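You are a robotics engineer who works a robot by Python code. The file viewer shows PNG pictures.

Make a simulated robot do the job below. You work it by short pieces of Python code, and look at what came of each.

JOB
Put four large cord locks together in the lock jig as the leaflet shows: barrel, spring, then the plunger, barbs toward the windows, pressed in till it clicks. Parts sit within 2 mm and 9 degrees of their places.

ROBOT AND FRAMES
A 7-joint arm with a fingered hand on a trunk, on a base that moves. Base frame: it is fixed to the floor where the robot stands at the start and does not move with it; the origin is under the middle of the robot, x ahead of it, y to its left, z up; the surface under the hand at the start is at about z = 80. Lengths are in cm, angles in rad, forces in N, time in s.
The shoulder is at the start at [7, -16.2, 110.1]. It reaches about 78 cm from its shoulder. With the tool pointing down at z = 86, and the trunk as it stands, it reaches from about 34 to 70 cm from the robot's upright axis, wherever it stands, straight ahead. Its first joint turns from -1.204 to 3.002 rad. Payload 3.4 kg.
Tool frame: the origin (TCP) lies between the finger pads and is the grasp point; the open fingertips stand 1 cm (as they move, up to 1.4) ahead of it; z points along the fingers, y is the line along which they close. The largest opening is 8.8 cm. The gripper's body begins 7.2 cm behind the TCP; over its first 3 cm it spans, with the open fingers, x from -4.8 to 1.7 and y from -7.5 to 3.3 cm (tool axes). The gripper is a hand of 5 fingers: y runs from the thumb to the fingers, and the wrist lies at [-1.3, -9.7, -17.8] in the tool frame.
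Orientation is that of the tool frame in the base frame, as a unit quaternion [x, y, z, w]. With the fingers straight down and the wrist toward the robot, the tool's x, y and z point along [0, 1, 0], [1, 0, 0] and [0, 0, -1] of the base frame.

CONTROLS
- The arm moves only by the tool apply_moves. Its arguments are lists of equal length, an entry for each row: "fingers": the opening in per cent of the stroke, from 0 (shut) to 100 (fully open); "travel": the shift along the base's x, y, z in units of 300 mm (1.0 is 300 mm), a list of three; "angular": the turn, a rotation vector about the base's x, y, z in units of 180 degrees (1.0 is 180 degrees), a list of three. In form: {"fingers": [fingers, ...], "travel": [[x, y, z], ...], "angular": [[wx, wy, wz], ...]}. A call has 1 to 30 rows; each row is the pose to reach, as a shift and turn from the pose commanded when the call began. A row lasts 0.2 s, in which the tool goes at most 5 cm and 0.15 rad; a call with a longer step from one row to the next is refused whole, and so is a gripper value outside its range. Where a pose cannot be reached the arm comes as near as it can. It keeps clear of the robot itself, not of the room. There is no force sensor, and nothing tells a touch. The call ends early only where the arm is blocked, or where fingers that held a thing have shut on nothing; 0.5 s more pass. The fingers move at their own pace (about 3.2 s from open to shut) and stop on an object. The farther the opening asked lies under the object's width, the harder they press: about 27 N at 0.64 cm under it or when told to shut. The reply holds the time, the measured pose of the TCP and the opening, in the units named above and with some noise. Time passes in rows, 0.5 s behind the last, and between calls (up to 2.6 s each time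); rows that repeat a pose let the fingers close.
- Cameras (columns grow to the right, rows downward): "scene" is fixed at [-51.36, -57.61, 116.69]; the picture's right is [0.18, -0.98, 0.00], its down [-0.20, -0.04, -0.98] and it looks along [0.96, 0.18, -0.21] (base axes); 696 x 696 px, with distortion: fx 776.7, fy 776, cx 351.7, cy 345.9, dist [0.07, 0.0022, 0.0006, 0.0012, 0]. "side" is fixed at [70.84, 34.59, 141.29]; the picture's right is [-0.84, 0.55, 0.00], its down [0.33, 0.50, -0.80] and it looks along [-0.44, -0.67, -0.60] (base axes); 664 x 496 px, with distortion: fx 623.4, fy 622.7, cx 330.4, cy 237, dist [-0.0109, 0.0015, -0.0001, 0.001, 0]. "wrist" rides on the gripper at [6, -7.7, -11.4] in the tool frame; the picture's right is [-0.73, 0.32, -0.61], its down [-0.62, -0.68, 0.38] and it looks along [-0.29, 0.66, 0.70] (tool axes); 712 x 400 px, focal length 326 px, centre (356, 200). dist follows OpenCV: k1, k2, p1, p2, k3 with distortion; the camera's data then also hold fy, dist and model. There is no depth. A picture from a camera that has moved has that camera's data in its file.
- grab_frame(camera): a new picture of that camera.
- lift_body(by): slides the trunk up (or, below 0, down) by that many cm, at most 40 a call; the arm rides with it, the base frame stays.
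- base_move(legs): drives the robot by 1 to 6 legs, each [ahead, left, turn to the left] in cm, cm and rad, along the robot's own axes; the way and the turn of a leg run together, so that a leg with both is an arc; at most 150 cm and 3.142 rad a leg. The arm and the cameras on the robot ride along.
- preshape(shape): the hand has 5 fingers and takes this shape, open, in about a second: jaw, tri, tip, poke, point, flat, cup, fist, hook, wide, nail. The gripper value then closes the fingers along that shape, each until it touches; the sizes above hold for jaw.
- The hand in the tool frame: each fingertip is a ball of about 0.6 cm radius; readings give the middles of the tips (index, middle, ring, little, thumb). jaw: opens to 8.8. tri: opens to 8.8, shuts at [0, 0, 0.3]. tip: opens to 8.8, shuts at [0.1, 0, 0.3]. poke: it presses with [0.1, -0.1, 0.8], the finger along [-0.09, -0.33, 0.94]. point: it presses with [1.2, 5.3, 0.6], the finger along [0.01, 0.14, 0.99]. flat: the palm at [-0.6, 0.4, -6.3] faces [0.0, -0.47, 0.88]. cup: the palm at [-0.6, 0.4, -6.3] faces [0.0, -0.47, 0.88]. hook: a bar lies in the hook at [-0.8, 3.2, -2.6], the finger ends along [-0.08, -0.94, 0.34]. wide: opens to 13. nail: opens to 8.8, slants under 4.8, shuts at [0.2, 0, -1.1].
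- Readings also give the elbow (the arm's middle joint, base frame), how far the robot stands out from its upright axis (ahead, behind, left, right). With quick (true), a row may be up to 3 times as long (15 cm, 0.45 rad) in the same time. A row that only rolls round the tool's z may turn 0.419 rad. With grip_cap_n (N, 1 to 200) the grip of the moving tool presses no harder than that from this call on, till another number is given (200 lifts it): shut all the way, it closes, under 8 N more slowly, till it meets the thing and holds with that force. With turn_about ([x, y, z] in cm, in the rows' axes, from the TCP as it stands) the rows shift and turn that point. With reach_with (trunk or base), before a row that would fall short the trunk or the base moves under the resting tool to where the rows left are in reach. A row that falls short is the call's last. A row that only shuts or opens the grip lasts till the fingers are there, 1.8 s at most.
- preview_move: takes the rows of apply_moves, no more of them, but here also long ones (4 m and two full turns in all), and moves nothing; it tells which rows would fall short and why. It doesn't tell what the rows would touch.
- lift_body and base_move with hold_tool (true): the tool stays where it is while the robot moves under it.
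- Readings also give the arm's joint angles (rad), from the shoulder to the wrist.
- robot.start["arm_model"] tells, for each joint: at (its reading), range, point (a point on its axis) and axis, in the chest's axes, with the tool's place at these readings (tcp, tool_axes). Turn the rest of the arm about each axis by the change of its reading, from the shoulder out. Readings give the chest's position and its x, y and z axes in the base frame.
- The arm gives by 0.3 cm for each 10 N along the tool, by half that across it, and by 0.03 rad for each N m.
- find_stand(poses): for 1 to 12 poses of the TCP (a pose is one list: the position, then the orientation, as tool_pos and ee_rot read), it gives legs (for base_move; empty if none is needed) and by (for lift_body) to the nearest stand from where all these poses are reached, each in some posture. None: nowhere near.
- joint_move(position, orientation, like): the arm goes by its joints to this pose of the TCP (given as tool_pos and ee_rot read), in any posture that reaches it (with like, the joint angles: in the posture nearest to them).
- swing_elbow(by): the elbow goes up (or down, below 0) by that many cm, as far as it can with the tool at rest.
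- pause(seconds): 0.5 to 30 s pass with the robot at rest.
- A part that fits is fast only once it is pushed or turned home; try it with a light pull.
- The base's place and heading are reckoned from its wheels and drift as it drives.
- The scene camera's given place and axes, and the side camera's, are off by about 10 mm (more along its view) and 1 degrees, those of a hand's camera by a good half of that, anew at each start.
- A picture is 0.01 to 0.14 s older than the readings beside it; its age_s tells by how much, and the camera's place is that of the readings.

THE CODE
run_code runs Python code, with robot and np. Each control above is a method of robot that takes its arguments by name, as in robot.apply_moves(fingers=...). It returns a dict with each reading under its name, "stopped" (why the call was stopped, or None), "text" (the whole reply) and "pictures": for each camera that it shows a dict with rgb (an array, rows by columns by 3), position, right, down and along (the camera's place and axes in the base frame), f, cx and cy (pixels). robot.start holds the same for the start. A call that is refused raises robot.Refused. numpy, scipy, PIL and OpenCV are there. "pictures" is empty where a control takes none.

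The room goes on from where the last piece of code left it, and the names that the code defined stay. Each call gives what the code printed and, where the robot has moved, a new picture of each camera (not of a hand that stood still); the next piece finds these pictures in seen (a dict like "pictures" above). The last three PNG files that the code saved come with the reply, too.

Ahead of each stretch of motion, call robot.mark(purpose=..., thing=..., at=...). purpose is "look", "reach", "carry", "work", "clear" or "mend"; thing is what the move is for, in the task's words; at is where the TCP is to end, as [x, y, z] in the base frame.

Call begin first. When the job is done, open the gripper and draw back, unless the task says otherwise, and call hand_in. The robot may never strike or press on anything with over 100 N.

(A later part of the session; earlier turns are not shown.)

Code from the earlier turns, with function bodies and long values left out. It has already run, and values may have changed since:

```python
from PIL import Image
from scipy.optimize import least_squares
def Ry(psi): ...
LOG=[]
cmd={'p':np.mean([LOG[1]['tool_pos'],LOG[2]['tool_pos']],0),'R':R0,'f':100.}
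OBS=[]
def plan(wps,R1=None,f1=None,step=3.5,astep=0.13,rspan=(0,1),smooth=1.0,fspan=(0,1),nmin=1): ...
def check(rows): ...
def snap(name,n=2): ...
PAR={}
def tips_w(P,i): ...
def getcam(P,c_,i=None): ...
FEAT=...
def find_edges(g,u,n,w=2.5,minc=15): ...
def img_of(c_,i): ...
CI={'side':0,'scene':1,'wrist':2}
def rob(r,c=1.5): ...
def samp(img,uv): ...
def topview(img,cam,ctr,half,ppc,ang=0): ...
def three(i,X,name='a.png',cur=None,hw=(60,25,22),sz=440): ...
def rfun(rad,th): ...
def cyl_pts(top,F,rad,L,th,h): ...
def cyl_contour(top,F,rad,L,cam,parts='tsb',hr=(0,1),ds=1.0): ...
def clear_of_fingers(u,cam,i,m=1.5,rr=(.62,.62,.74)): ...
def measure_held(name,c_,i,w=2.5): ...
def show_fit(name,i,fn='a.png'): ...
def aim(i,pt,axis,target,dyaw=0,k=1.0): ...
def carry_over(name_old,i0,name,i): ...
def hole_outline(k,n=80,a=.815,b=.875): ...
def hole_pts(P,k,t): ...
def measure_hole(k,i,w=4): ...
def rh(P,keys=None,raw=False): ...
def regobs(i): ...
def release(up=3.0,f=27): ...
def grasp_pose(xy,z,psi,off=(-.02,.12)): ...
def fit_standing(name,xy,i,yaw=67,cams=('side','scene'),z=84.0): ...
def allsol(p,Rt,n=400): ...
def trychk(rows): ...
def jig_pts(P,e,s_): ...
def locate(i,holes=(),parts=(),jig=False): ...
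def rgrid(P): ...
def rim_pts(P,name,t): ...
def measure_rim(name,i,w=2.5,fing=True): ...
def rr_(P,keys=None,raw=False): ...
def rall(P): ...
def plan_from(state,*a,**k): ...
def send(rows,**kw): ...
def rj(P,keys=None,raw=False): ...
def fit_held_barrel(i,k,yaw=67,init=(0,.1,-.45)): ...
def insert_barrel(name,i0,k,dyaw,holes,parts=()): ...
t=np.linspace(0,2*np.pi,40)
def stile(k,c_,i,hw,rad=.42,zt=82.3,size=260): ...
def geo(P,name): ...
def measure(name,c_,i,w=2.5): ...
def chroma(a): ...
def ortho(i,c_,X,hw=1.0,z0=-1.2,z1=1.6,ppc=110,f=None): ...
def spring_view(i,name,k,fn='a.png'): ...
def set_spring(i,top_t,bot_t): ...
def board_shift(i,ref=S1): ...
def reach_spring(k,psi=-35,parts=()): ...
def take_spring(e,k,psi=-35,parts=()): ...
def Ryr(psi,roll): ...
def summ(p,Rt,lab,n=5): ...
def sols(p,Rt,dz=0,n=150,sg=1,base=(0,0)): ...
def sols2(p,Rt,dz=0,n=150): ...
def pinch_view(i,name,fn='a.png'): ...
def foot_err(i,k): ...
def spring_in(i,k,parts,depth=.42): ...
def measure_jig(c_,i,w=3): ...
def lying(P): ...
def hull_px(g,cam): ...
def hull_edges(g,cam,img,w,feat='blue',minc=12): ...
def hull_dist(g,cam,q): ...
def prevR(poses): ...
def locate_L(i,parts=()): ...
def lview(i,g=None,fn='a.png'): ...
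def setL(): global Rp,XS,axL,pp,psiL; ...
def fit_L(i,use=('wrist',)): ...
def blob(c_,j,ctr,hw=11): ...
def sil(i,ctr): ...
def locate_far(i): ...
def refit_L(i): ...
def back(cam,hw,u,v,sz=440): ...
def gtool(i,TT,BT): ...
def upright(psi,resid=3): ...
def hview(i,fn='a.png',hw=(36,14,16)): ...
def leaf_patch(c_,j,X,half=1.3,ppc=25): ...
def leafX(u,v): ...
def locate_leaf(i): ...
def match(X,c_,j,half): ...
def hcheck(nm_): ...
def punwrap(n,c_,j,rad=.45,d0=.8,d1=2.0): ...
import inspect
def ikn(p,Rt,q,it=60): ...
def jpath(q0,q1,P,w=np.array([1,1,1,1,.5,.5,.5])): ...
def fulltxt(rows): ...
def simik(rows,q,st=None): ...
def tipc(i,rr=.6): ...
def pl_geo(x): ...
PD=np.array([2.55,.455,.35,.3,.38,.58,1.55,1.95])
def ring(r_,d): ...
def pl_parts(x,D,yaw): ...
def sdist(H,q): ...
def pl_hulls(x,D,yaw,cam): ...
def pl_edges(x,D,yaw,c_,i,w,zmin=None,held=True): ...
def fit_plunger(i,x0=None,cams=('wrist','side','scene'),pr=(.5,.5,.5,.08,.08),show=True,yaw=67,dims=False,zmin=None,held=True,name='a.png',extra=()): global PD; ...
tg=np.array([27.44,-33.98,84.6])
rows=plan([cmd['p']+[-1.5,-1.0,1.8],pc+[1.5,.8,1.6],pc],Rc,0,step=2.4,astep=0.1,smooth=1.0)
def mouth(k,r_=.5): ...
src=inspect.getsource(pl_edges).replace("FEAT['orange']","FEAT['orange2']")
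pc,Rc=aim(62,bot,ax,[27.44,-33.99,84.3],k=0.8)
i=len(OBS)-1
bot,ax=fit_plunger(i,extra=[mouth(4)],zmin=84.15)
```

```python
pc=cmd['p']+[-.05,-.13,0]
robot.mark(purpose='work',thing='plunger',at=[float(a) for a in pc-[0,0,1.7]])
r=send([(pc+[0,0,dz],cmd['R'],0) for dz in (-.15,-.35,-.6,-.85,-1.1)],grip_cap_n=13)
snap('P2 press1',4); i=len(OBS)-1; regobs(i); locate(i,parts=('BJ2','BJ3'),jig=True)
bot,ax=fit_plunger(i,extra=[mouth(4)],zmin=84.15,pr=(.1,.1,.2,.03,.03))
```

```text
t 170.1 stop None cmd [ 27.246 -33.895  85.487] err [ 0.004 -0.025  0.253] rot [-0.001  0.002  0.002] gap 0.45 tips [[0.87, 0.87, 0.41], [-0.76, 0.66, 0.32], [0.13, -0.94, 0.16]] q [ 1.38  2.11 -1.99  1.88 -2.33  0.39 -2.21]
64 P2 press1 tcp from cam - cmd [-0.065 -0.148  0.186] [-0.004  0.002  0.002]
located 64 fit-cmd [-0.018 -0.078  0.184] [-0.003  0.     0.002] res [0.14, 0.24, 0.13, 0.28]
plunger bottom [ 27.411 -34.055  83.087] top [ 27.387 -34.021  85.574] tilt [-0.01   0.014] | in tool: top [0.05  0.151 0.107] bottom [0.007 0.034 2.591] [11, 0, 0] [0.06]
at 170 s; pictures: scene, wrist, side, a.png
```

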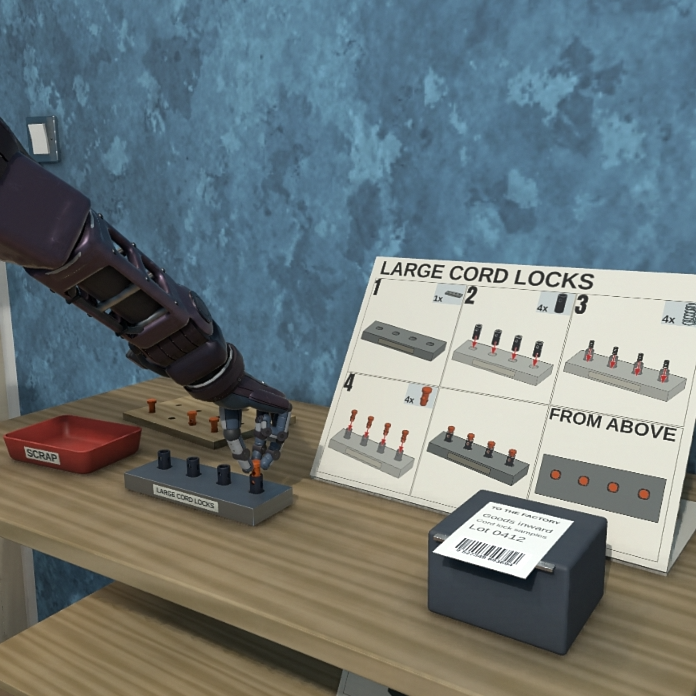

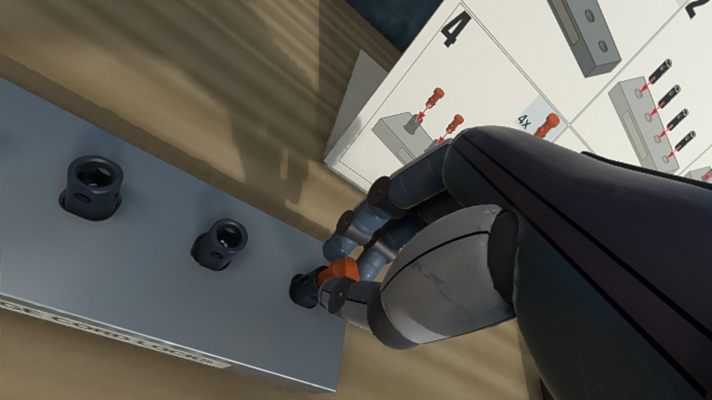

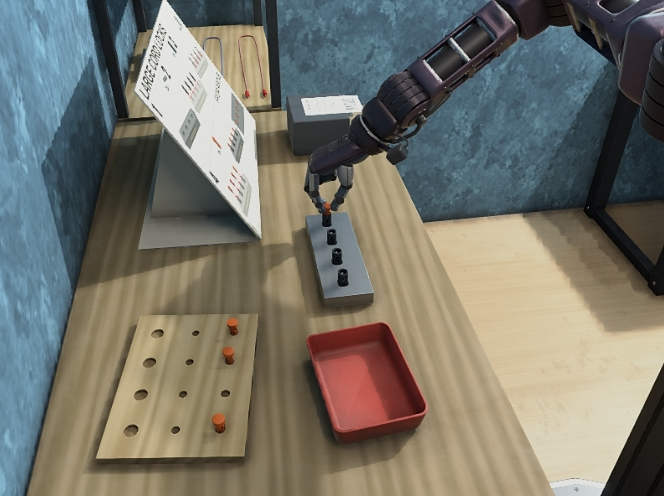

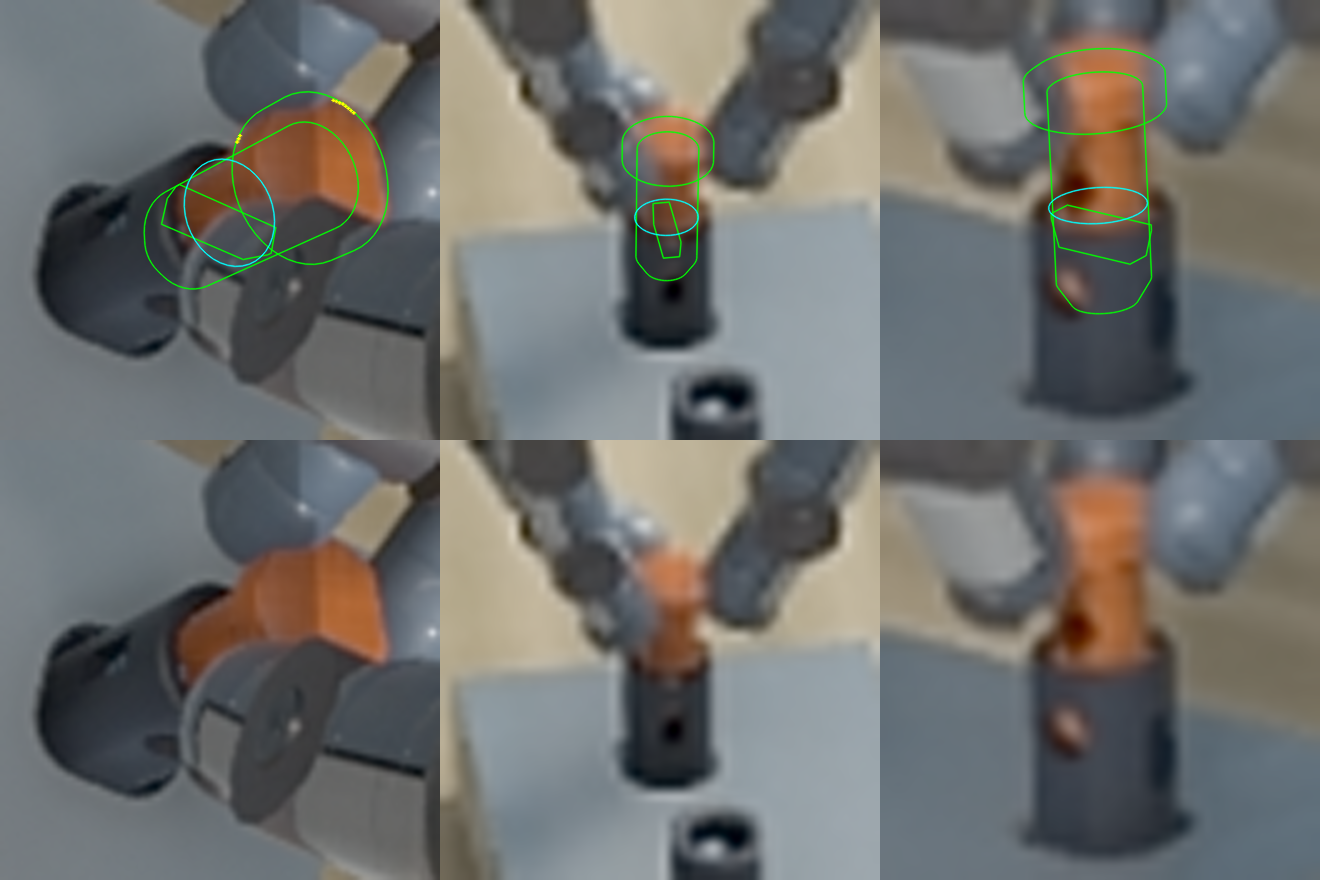

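```python
pc=cmd['p'].copy()
r=send([(pc+[0,0,dz],cmd['R'],0) for dz in (-.25,-.5,-.7,-.9)])
snap('P2 press2',4); i=len(OBS)-1; regobs(i); locate(i,parts=('BJ2','BJ3'),jig=True)
bot,ax=fit_plunger(i,extra=[mouth(4)],zmin=84.15,pr=(.1,.1,.2,.03,.03))
```

```text
t 171.3 stop None cmd [ 27.246 -33.895  84.587] err [0.044 0.005 0.163] rot [-0.    -0.004  0.001] gap 0.67 tips [[0.81, 0.59, 0.33], [-0.84, 0.56, 0.09], [0.06, -0.6, 0.05]] q [ 1.42  2.1  -2.04  1.87 -2.37  0.39 -2.18]
65 P2 press2 tcp from cam - cmd [-0.013  0.156  0.25 ] [-0.002 -0.     0.004]
located 65 fit-cmd [-0.003  0.056  0.197] [-0.001 -0.004  0.003] res [0.13, 0.13, 0.1, 0.17]
Traceback (most recent call last):
  File "code123", line 4, in <module>
    bot,ax=fit_plunger(i,extra=[mouth(4)],zmin=84.15,pr=(.1,.1,.2,.03,.03))
           ~~~~~~~~~~~^^^^^^^^^^^^^^^^^^^^^^^^^^^^^^^^^^^^^^^^^^^^^^^^^^^^^
  File "code118", line 44, in fit_plunger
    x=least_squares(res,x,loss='soft_l1',diff_step=None,max_nfev=12).x
      ~~~~~~~~~~~~~^^^^^^^^^^^^^^^^^^^^^^^^^^^^^^^^^^^^^^^^^^^^^^^^^
  File "code118", line 43, in res
    return np.r_[np.concatenate(o)/.35,(x[:5]-x0)/pr,x[5:],((M.T@(top-p))[:2]-[0,.07])/(.08 if held else 100)]
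                 ~~~~~~~~~~~~~~^^^
ValueError: need at least one array to concatenate
at 171 s; pictures: scene, wrist, side
```

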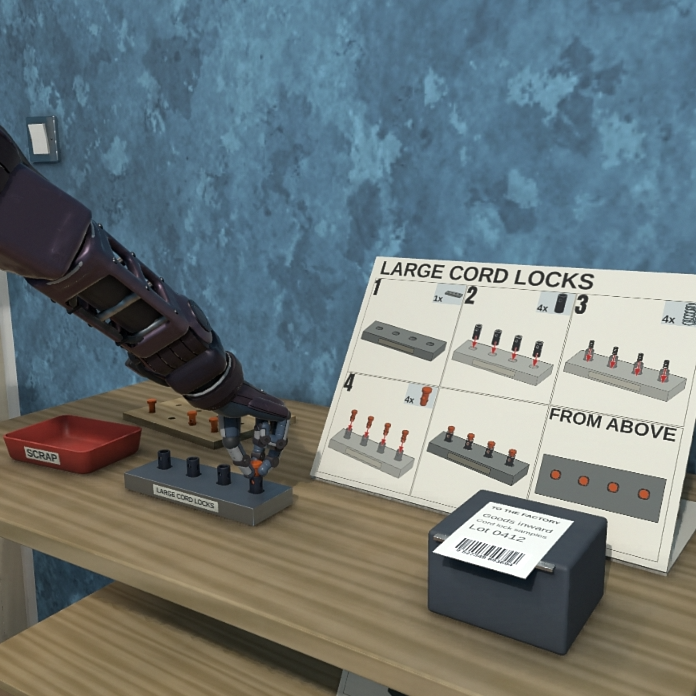

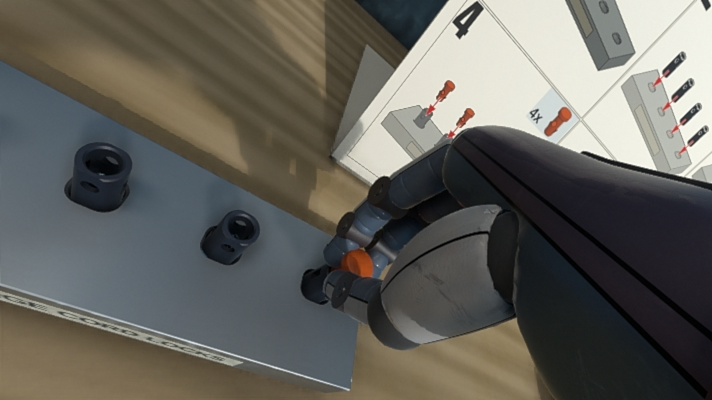

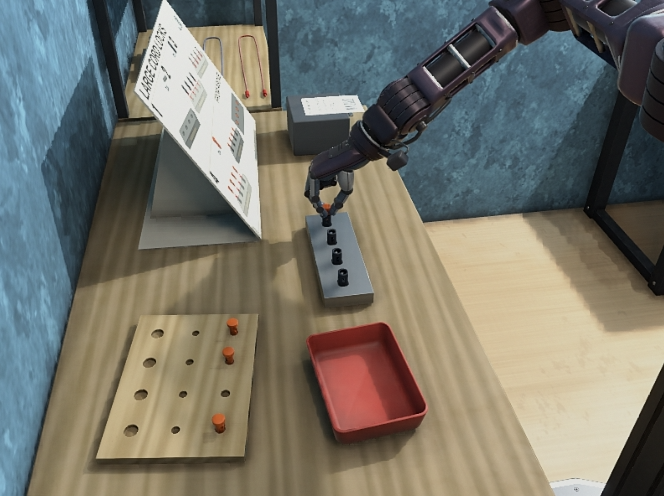

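```python
X=geo(PAR,'BJ4')[0]+[0,0,.4]
Image.fromarray(np.vstack([three(j,X,name=None,hw=(44,22,20)) for j in (64,65)])).save('a.png')
```

```text
at 171 s; pictures: a.png
```

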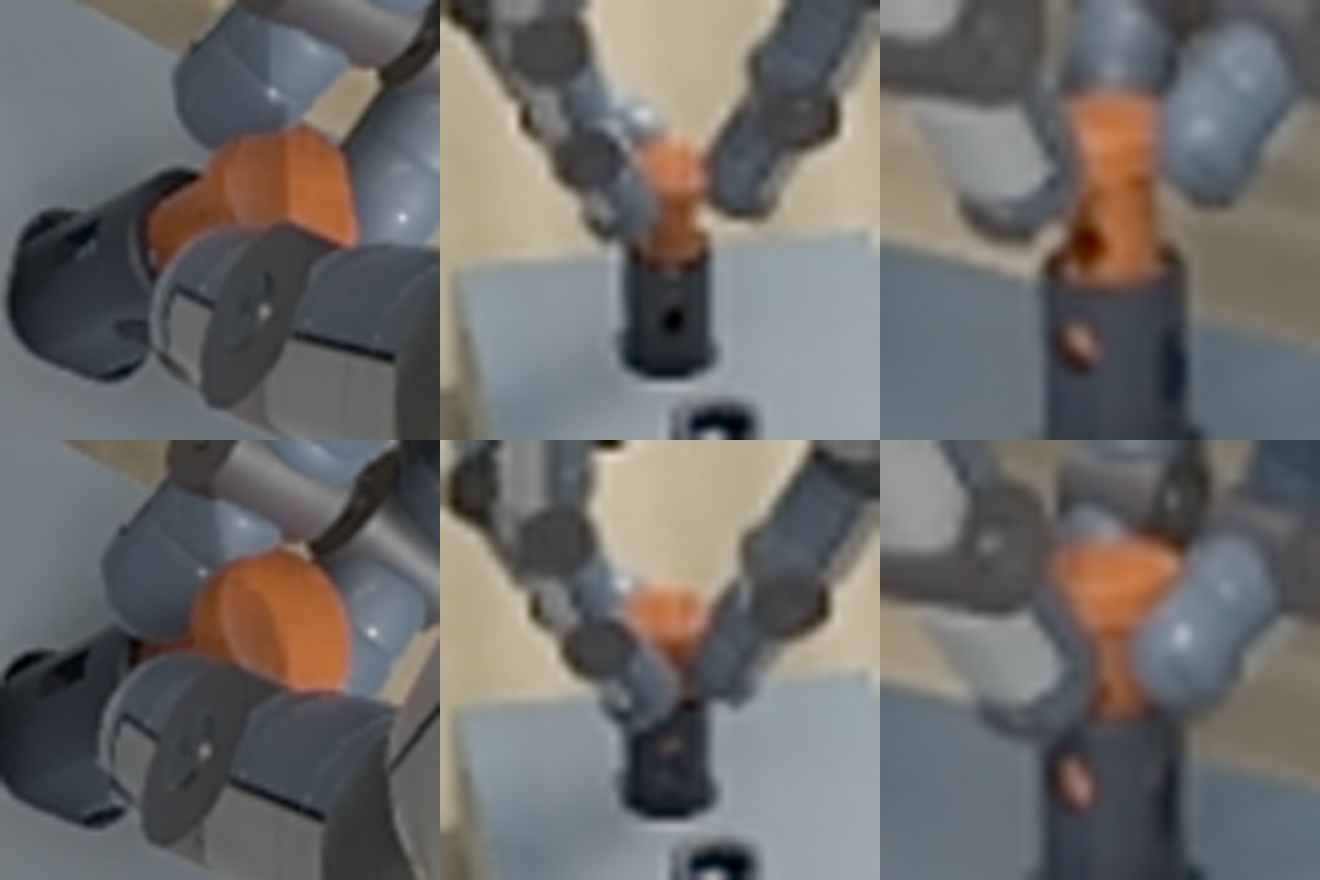

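```python
pc=cmd['p'].copy(); Rp=Ry(-35)
ph=np.array([27.43,-34.0,86.85])-np.array([0.0,-.05,0])
robot.mark(purpose='work',thing='plunger',at=[27.43,-34.0,85.4])
rows=[(pc+[0,0,.1],cmd['R'],21)]
rows+=plan_from(rows[-1],[ph],Rp,21,step=1.0,nmin=3)
rows+=[(ph,Rp,0)]
r=send(rows,grip_cap_n=20)
snap('P2 shut above',4); i=len(OBS)-1; regobs(i); locate(i,parts=('BJ2','BJ3'),jig=True)
print(tips_w(PAR,i),tips_w(PAR,i).mean(0))
Image.fromarray(np.vstack([three(j,X+[0,0,.6],name=None,hw=(44,22,20)) for j in (65,66)])).save('a.png')
```

```text
t 173.7 stop None cmd [ 27.43 -33.95  86.85] err [ 0.08 -0.05  0.1 ] rot [ 0.005 -0.006  0.   ] gap 0.0 tips [[0.74, 0.19, 0.33], [-0.68, -0.07, 0.22], [0.07, -0.18, 0.02]] q [ 1.23  2.08 -1.86  1.88 -2.16  0.42 -2.29]
66 P2 shut above tcp from cam - cmd [-0.041 -0.114 -0.084] [ 0.002 -0.002  0.001]
located 66 fit-cmd [ 0.057 -0.121 -0.079] [ 0.002 -0.005  0.001] res [0.13, 0.2, 0.14, 0.88, 0.16]
[[ 28.068 -33.572  86.445]
 [ 27.042 -34.588  86.547]
 [ 27.38  -33.911  86.751]] [ 27.497 -34.024  86.581]
at 174 s; pictures: scene, wrist, side, a.png
```

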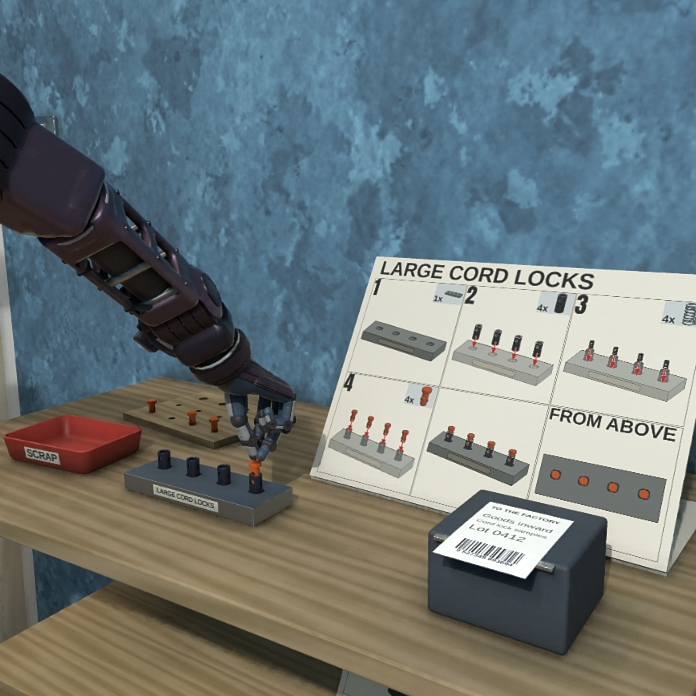

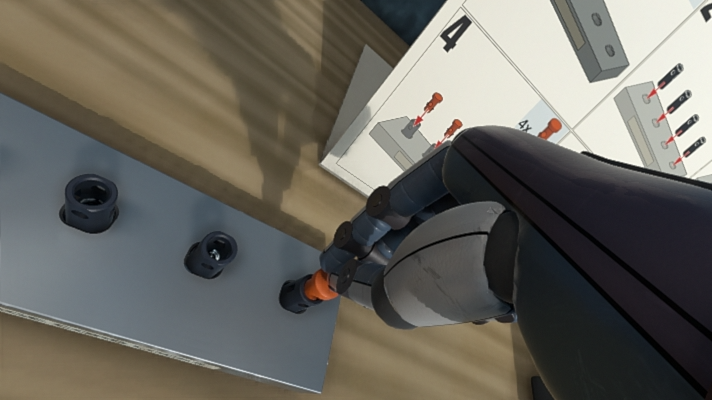

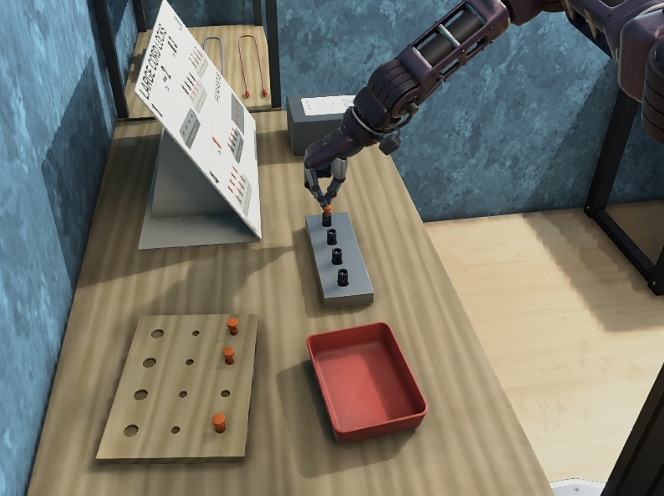

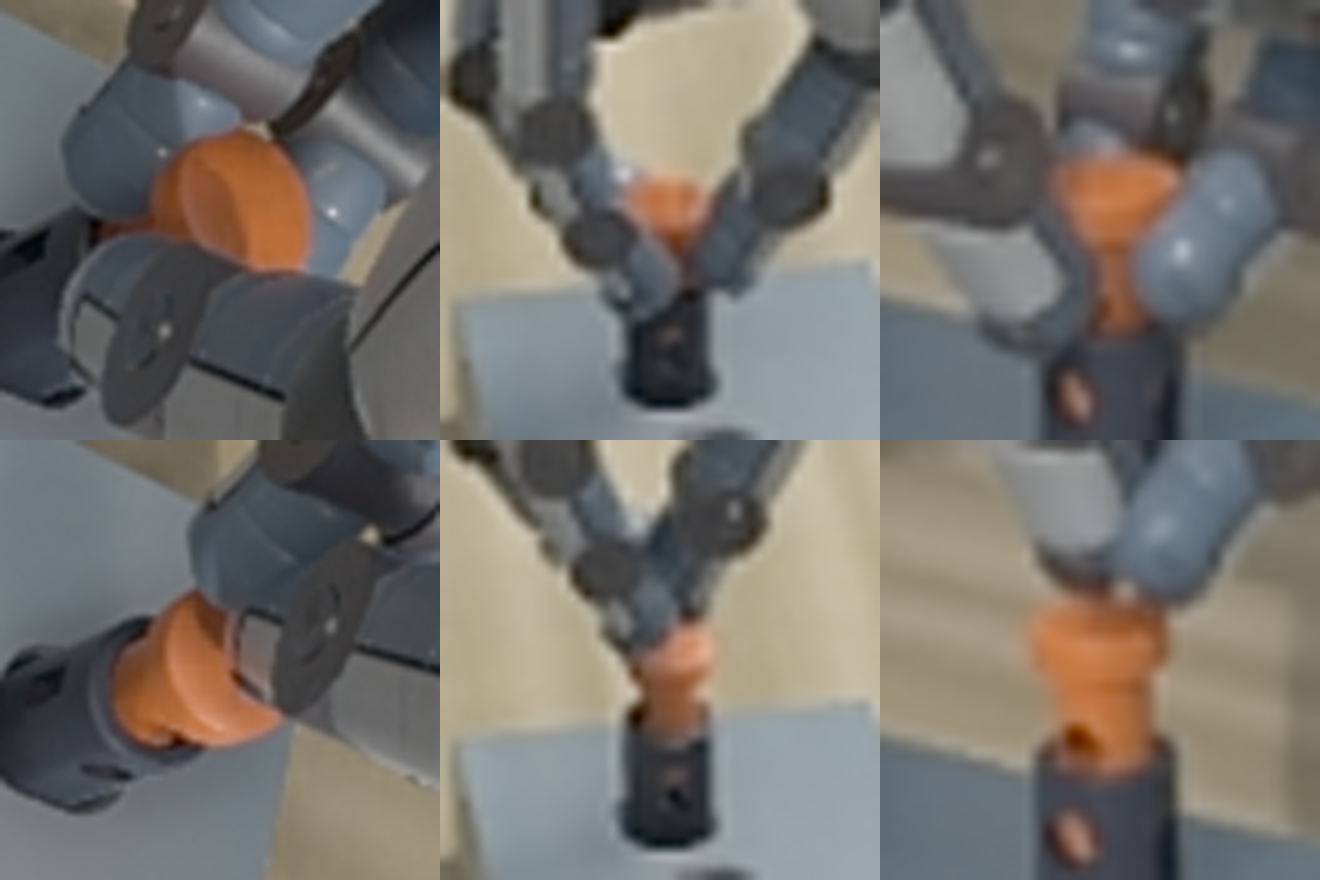

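```python
pc=cmd['p']+[-.07,.04,0]
r=send([(np.r_[pc[:2],z],cmd['R'],0) for z in (86.5,86.2,85.9,85.65,85.4)])
snap('P2 press3',4); i=len(OBS)-1; regobs(i); locate(i,parts=('BJ2','BJ3'),jig=True)
print(tips_w(PAR,i),tips_w(PAR,i).mean(0))
Image.fromarray(np.vstack([three(j,X,name=None,hw=(44,22,20)) for j in (66,67)])).save('a.png')
```

```text
t 175.3 stop None cmd [ 27.36 -33.91  85.4 ] err [0.17 0.16 0.63] rot [ 0.004 -0.007  0.   ] gap 0.0 tips [[0.5, 0.56, 0.35], [-0.76, 0.03, 0.21], [0.01, -0.07, 0.14]] q [ 1.26  2.07 -1.91  1.86 -2.21  0.4  -2.25]
67 P2 press3 tcp from cam - cmd [0.208 0.033 0.56 ] [ 0.003 -0.009  0.001]
located 67 fit-cmd [0.121 0.107 0.476] [ 0.003 -0.01   0.002] res [0.12, 0.21, 0.16, 0.27]
[[ 28.23  -33.713  85.533]
 [ 27.073 -34.443  85.66 ]
 [ 27.431 -33.755  85.735]] [ 27.578 -33.97   85.643]
at 175 s; pictures: scene, wrist, side, a.png
```

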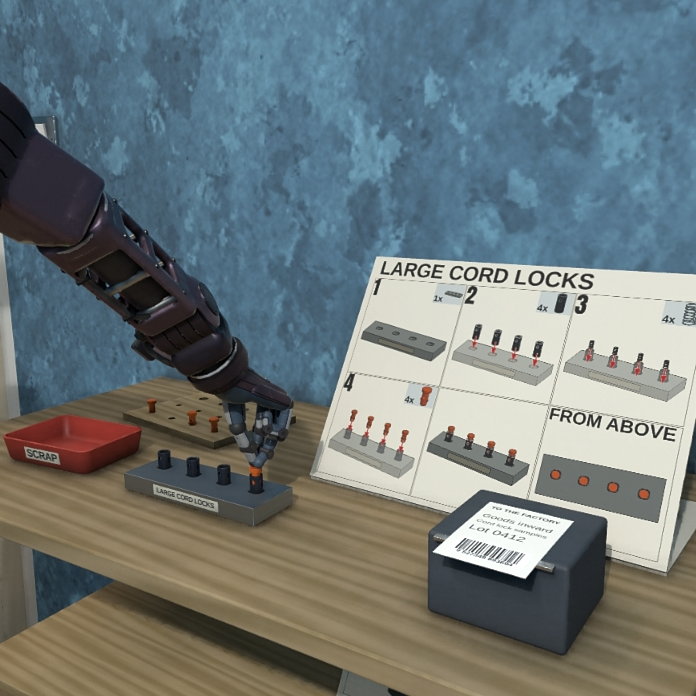

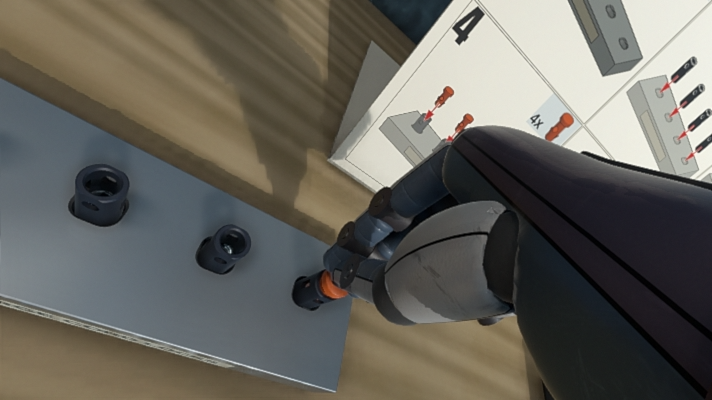

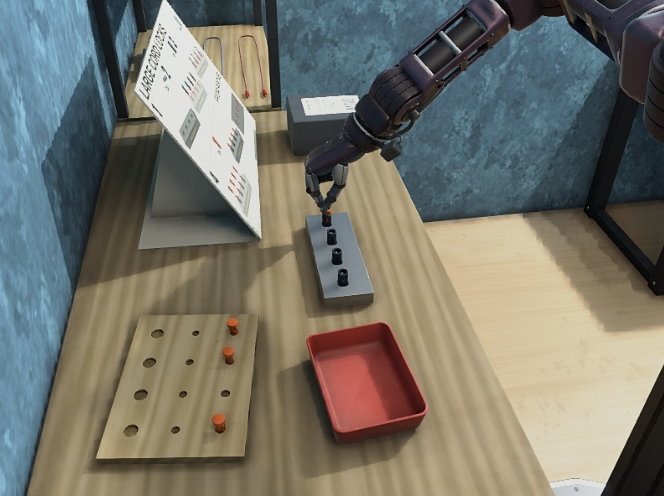

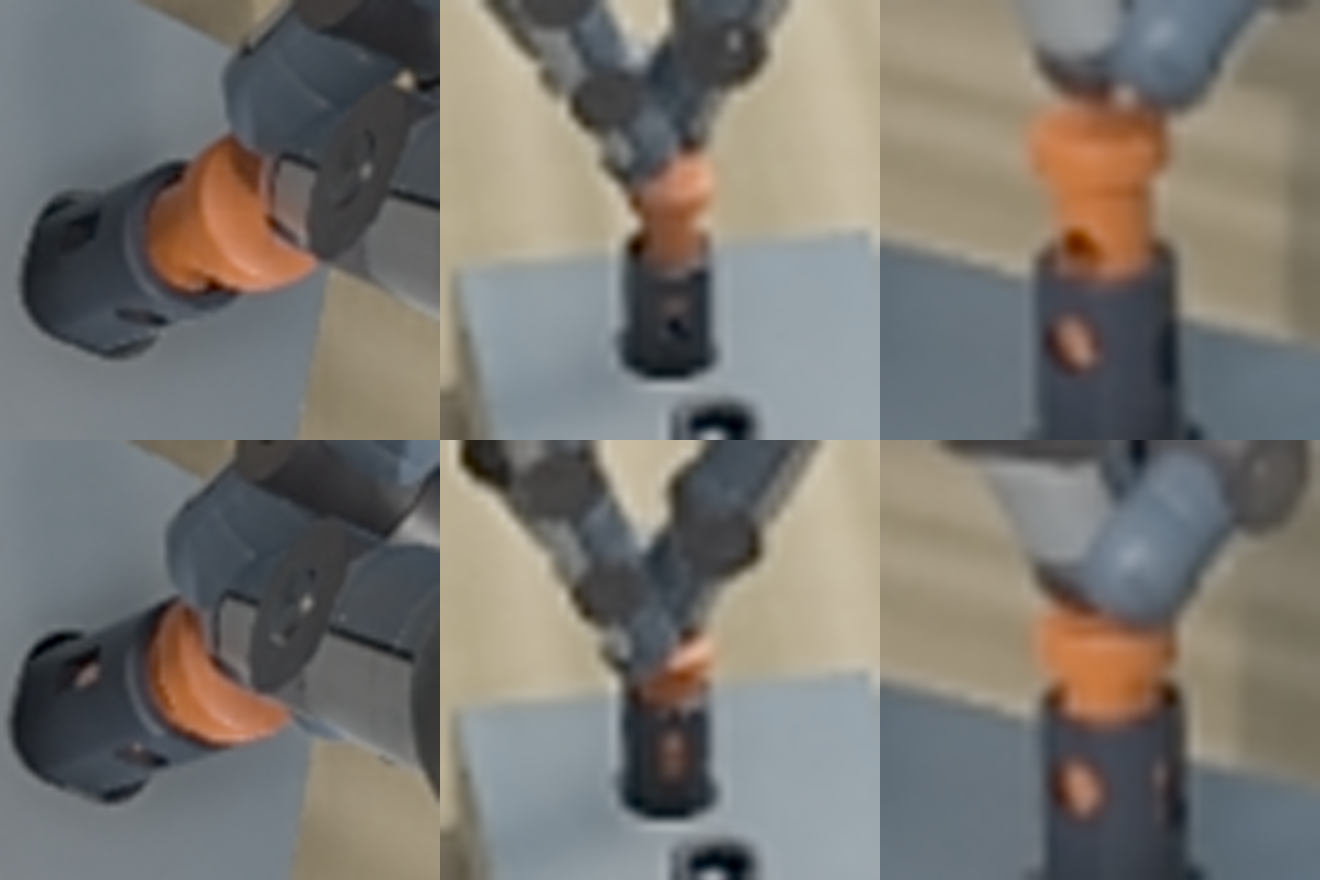

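```python
def head_fit(k,i,z0=85.05,cams=('wrist','side','scene'),fing=True,show=None):
    """height of the head on barrel k from its outline"""
    g=geo(PAR,f'BJ{k}')[0]; x=np.r_[g[:2],z0-PD[0],0,0]; x0=x.copy()
    for it in range(3):
        E={}
        for c_ in cams:
            cam=getcam(PAR,c_,i); Hs=pl_hulls(x,PD,67,cam); H=Hs[0]
            v=H.points[H.vertices]; v=np.vstack([v,v[:1]]); s=np.r_[0,np.cumsum(np.linalg.norm(np.diff(v,axis=0),axis=1))]; ss=np.arange(0,s[-1],.6)
            u=np.c_[np.interp(ss,s,v[:,0]),np.interp(ss,s,v[:,1])]; n=H.equations[np.argmax(u@H.equations[:,:2].T+H.equations[:,2],1),:2]
            off,con=find_edges(FEAT['orange2'](img_of(c_,i)),u,n,2.5 if it==0 else 1.5,20); ok=np.isfinite(off)&(sdist(Hs[1],u)>.8)
            if fing: ok&=clear_of_fingers(u,cam,i,m=.8)
            if ok.any(): E[c_]=cam,(u+n*off[:,None])[ok]
        f=lambda y:np.r_[np.concatenate([sdist(pl_hulls(np.r_[y,0,0],PD,67,cam)[0],q)-PAR['bias'][CI[c_]+3] for c_,(cam,q) in E.items()])/.35,(y-x0[:3])/[.08,.08,.5]]
        x[:3]=least_squares(f,x[:3],loss='soft_l1',max_nfev=10).x
    print('head',k,'obs',i,'top',x[:3]+[0,0,PD[0]],{c_:len(v[1]) for c_,v in E.items()})
    return x[:3]+[0,0,PD[0]]
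head_fit(4,66,85.55); head_fit(4,67)
r=send([(np.r_[pc[:2],z],cmd['R'],0) for z in (85.25,85.1)])
snap('P2 press4',4); i=len(OBS)-1; regobs(i); locate(i,parts=('BJ2','BJ3'),jig=True)
head_fit(4,68)
Image.fromarray(np.vstack([three(j,X,name=None,hw=(44,22,20)) for j in (67,68)])).save('a.png')
```

```text
head 4 obs 66 top [ 27.398 -33.895  85.551] {'wrist': 47, 'side': 14, 'scene': 33}
head 4 obs 67 top [ 27.401 -33.97   84.895] {'wrist': 31, 'side': 6, 'scene': 20}
t 176.3 stop None cmd [ 27.36 -33.91  85.1 ] err [0.08 0.18 0.75] rot [ 0.003 -0.005  0.003] gap 0.0 tips [[0.89, 0.15, 0.33], [-0.82, -0.28, 0.02], [0.08, 0.31, 0.04]] q [ 1.27  2.06 -1.91  1.86 -2.22  0.4  -2.24]
68 P2 press4 tcp from cam - cmd [0.01  0.01  0.611] [ 0.002 -0.005  0.005]
located 68 fit-cmd [0.092 0.106 0.538] [ 0.002 -0.007  0.004] res [0.14, 0.15, 0.12, 0.31]
head 4 obs 68 top [ 27.453 -34.179  85.077] {'scene': 16}
at 177 s; pictures: scene, wrist, side, a.png
```

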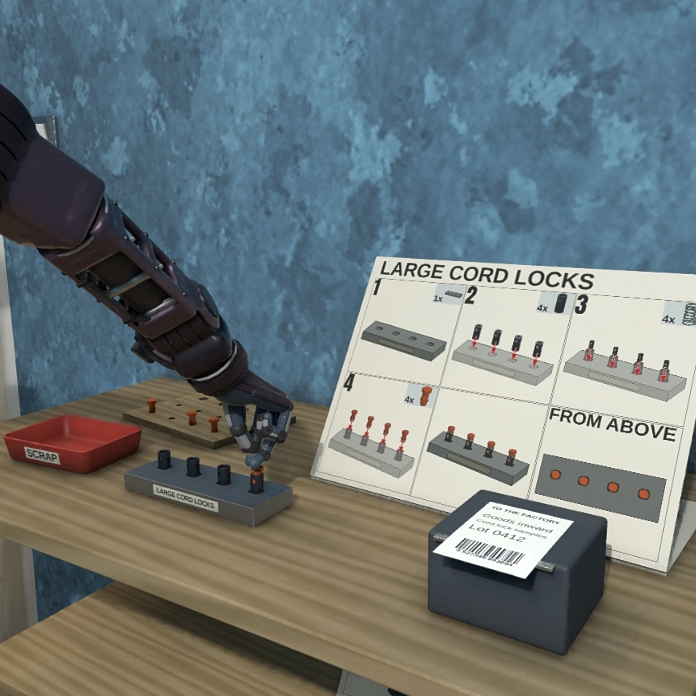

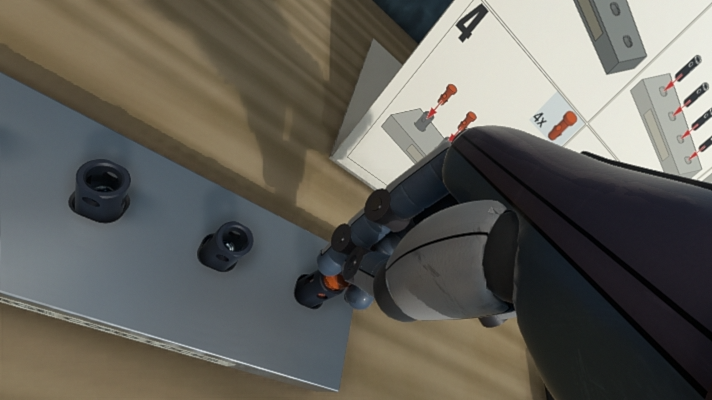

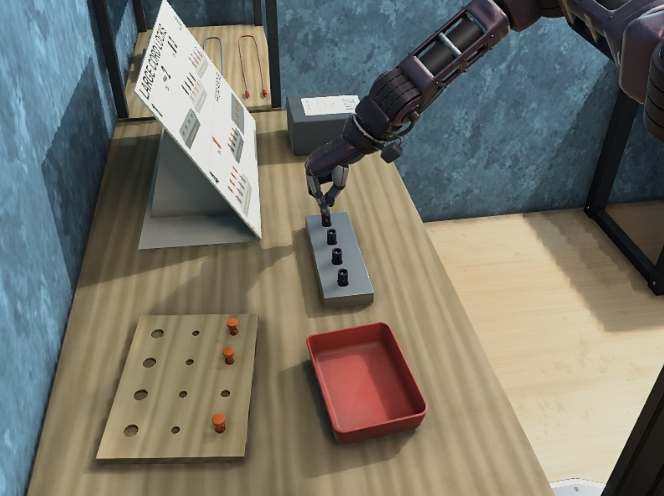

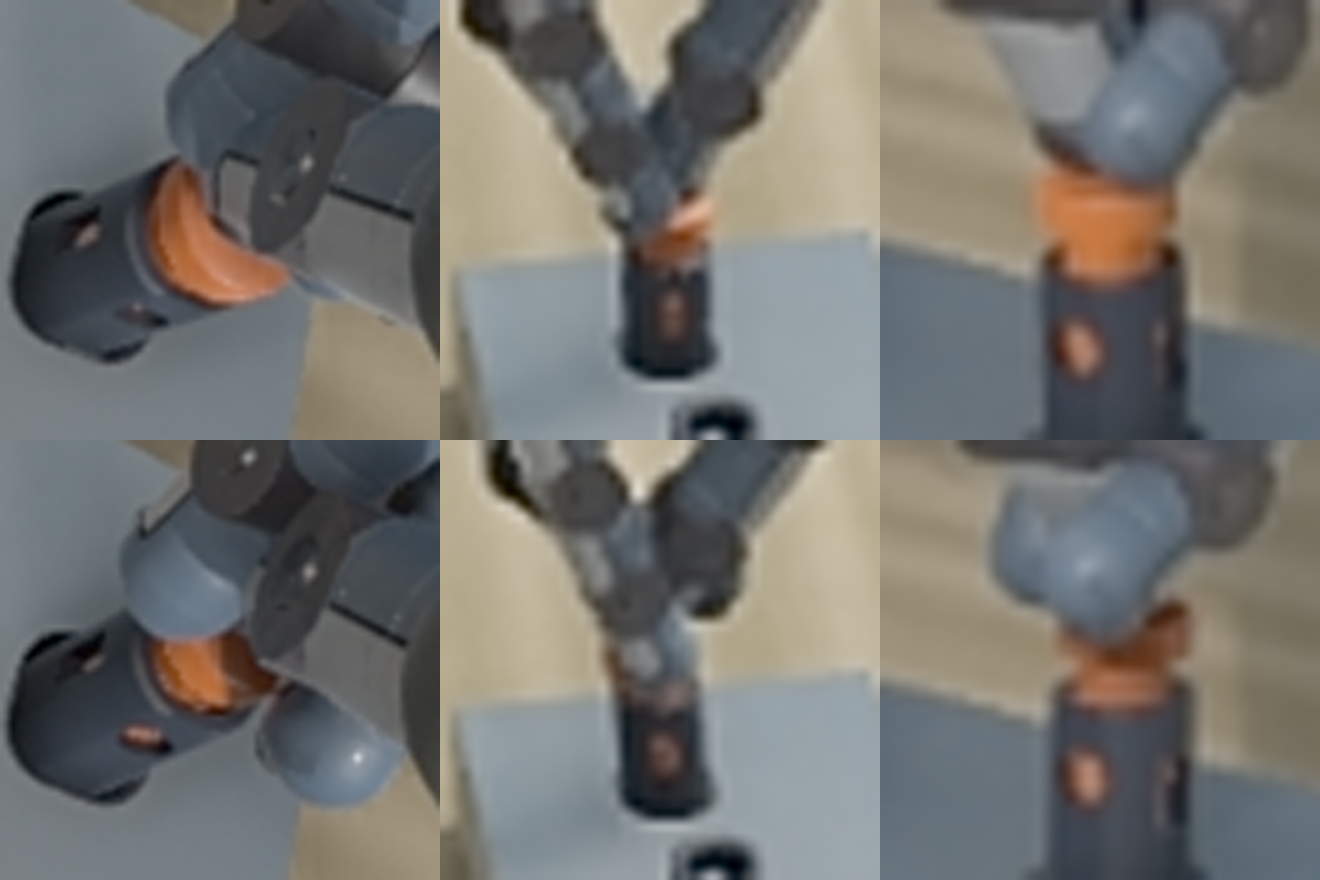

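```python
robot.mark(purpose='work',thing='plunger',at=[27.4,-33.95,86.6])
r=send([(np.r_[pc[:2],85.6],cmd['R'],0),(np.r_[pc[:2],86.1],cmd['R'],0),(np.r_[pc[:2],86.5],cmd['R'],0),(np.r_[pc[:2],86.65],cmd['R'],10),(np.r_[pc[:2],86.65],cmd['R'],24)])
snap('P2 after',4); i=len(OBS)-1; regobs(i); locate(i,parts=('BJ2','BJ3'),jig=True)
head_fit(4,i)
Image.fromarray(np.vstack([three(j,X,name=None,hw=(44,22,20)) for j in (67,i)])).save('a.png')
```

```text
t 178.7 stop None cmd [ 27.36 -33.91  86.65] err [ 0.04 -0.14 -0.12] rot [ 0.003 -0.001  0.   ] gap 2.27 tips [[0.84, 1.73, 0.31], [-0.84, 1.74, 0.29], [-0.15, -1.82, 0.23]] q [ 1.23  2.08 -1.86  1.88 -2.18  0.42 -2.27]
69 P2 after tcp from cam - cmd [ 0.085 -0.038  0.128] [ 0.001 -0.001  0.002]
located 69 fit-cmd [ 0.013 -0.071 -0.077] [ 0.001 -0.002  0.002] res [0.17, 0.2, 0.1, 0.81, 0.2]
head 4 obs 69 top [ 27.447 -33.95   85.062] {'wrist': 106, 'side': 31, 'scene': 42}
at 179 s; pictures: scene, wrist, side, a.png
```

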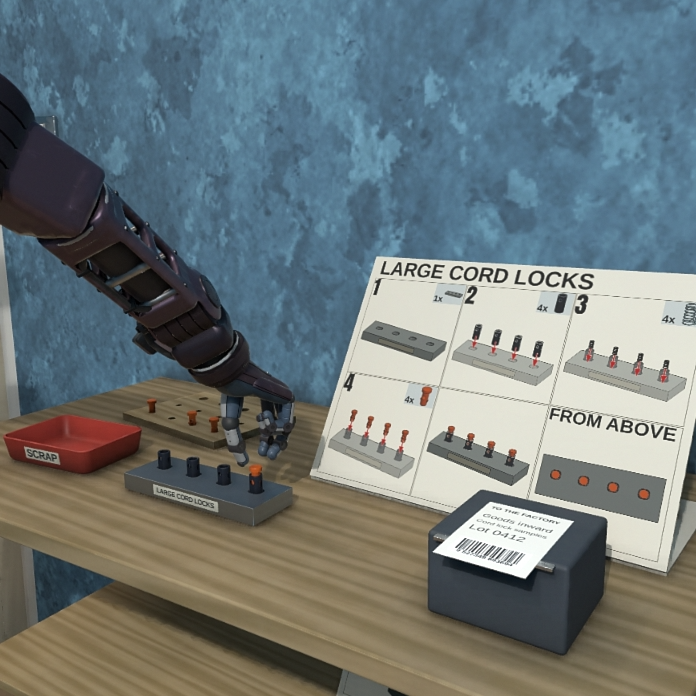

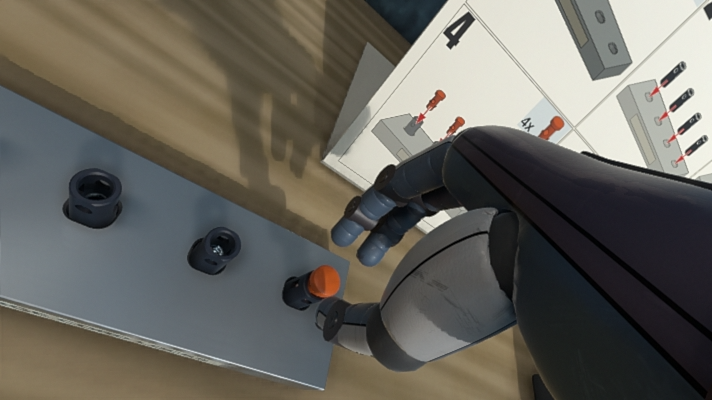

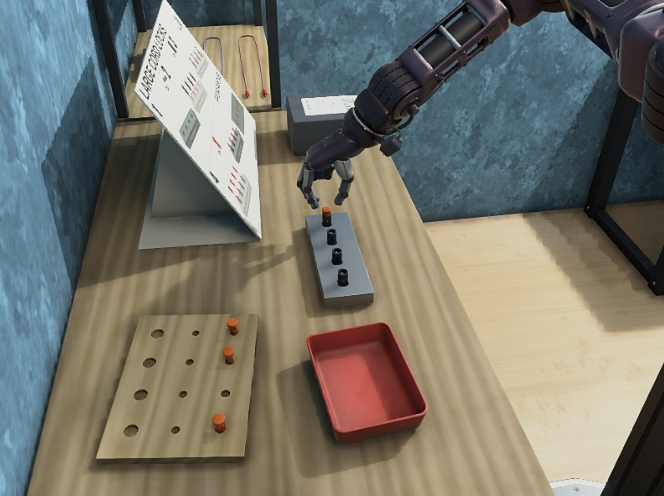

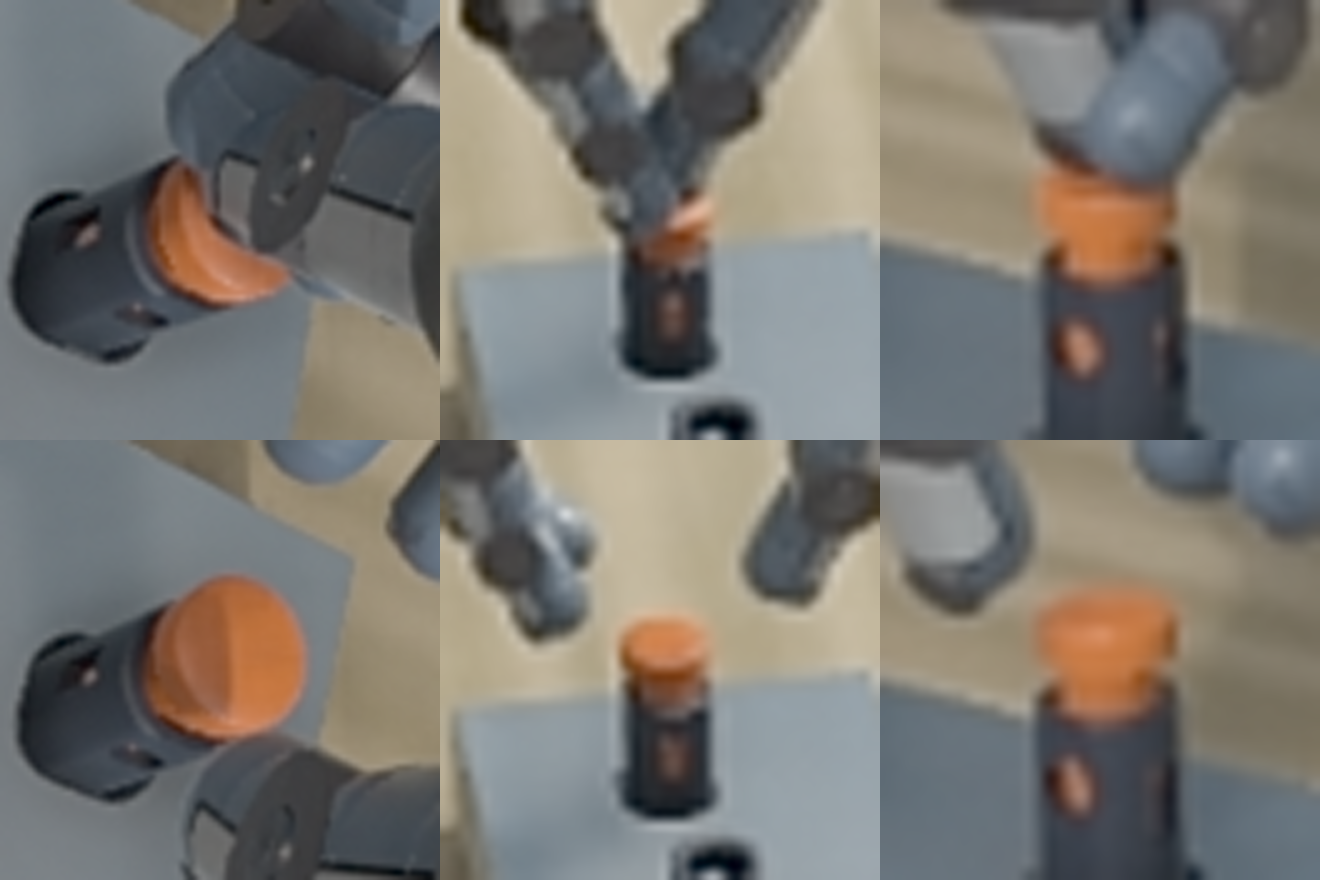

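```python
pg=np.r_[27.445,-33.97,85.12]-cmd['R'].apply([0,.1,0])-np.array([.03,-.02,0])
robot.mark(purpose='work',thing='plunger',at=[float(a) for a in pg+[0,0,.45]])
rows=plan([pg],None,24,step=.8,nmin=3)+[(pg,cmd['R'],0)]
r=send(rows,grip_cap_n=8)
snap('P2 regrip',2); i=len(OBS)-1; regobs(i); locate(i,parts=('BJ2','BJ3'),jig=True)
r=send([(pg+[0,0,.22],cmd['R'],0),(pg+[0,0,.45],cmd['R'],0)])
snap('P2 pull',2); i=len(OBS)-1; regobs(i); locate(i,parts=('BJ2','BJ3'),jig=True)
Image.fromarray(np.vstack([three(j,X-[0,0,.5],name=None,hw=(44,22,20)) for j in (i-1,i)])).save('a.png')
```

```text
t 181.2 stop None cmd [ 27.333 -33.893  85.12 ] err [ 0.057 -0.057 -0.01 ] rot [ 0.003 -0.001  0.   ] gap 0.74 tips [[0.85, 0.74, 0.43], [-0.79, 0.77, 0.26], [-0.02, -1.14, 0.26]] q [ 1.27  2.06 -1.93  1.86 -2.25  0.4  -2.22]
70 P2 regrip tcp from cam - cmd [-0.008 -0.028  0.106] [0.    0.001 0.003]
located 70 fit-cmd [ 0.071 -0.078 -0.023] [ 0.001 -0.001  0.002] res [0.14, 0.2, 0.07, 0.19]
t 182.2 stop None cmd [ 27.333 -33.893  85.57 ] err [ 0.037  0.053 -0.01 ] rot [ 0.003 -0.001  0.   ] gap 0.66 tips [[0.85, 0.74, 0.43], [-0.79, 0.77, 0.26], [-0.02, -1.14, 0.26]] q [ 1.26  2.07 -1.92  1.87 -2.24  0.4  -2.23]
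71 P2 pull tcp from cam - cmd [-0.023 -0.07  -0.051] [ 0.    -0.001  0.002]
located 71 fit-cmd [ 0.009 -0.004 -0.112] [ 0.001 -0.002  0.002] res [0.12, 0.15, 0.14, 0.2]
at 182 s; pictures: scene, wrist, side, a.png
```

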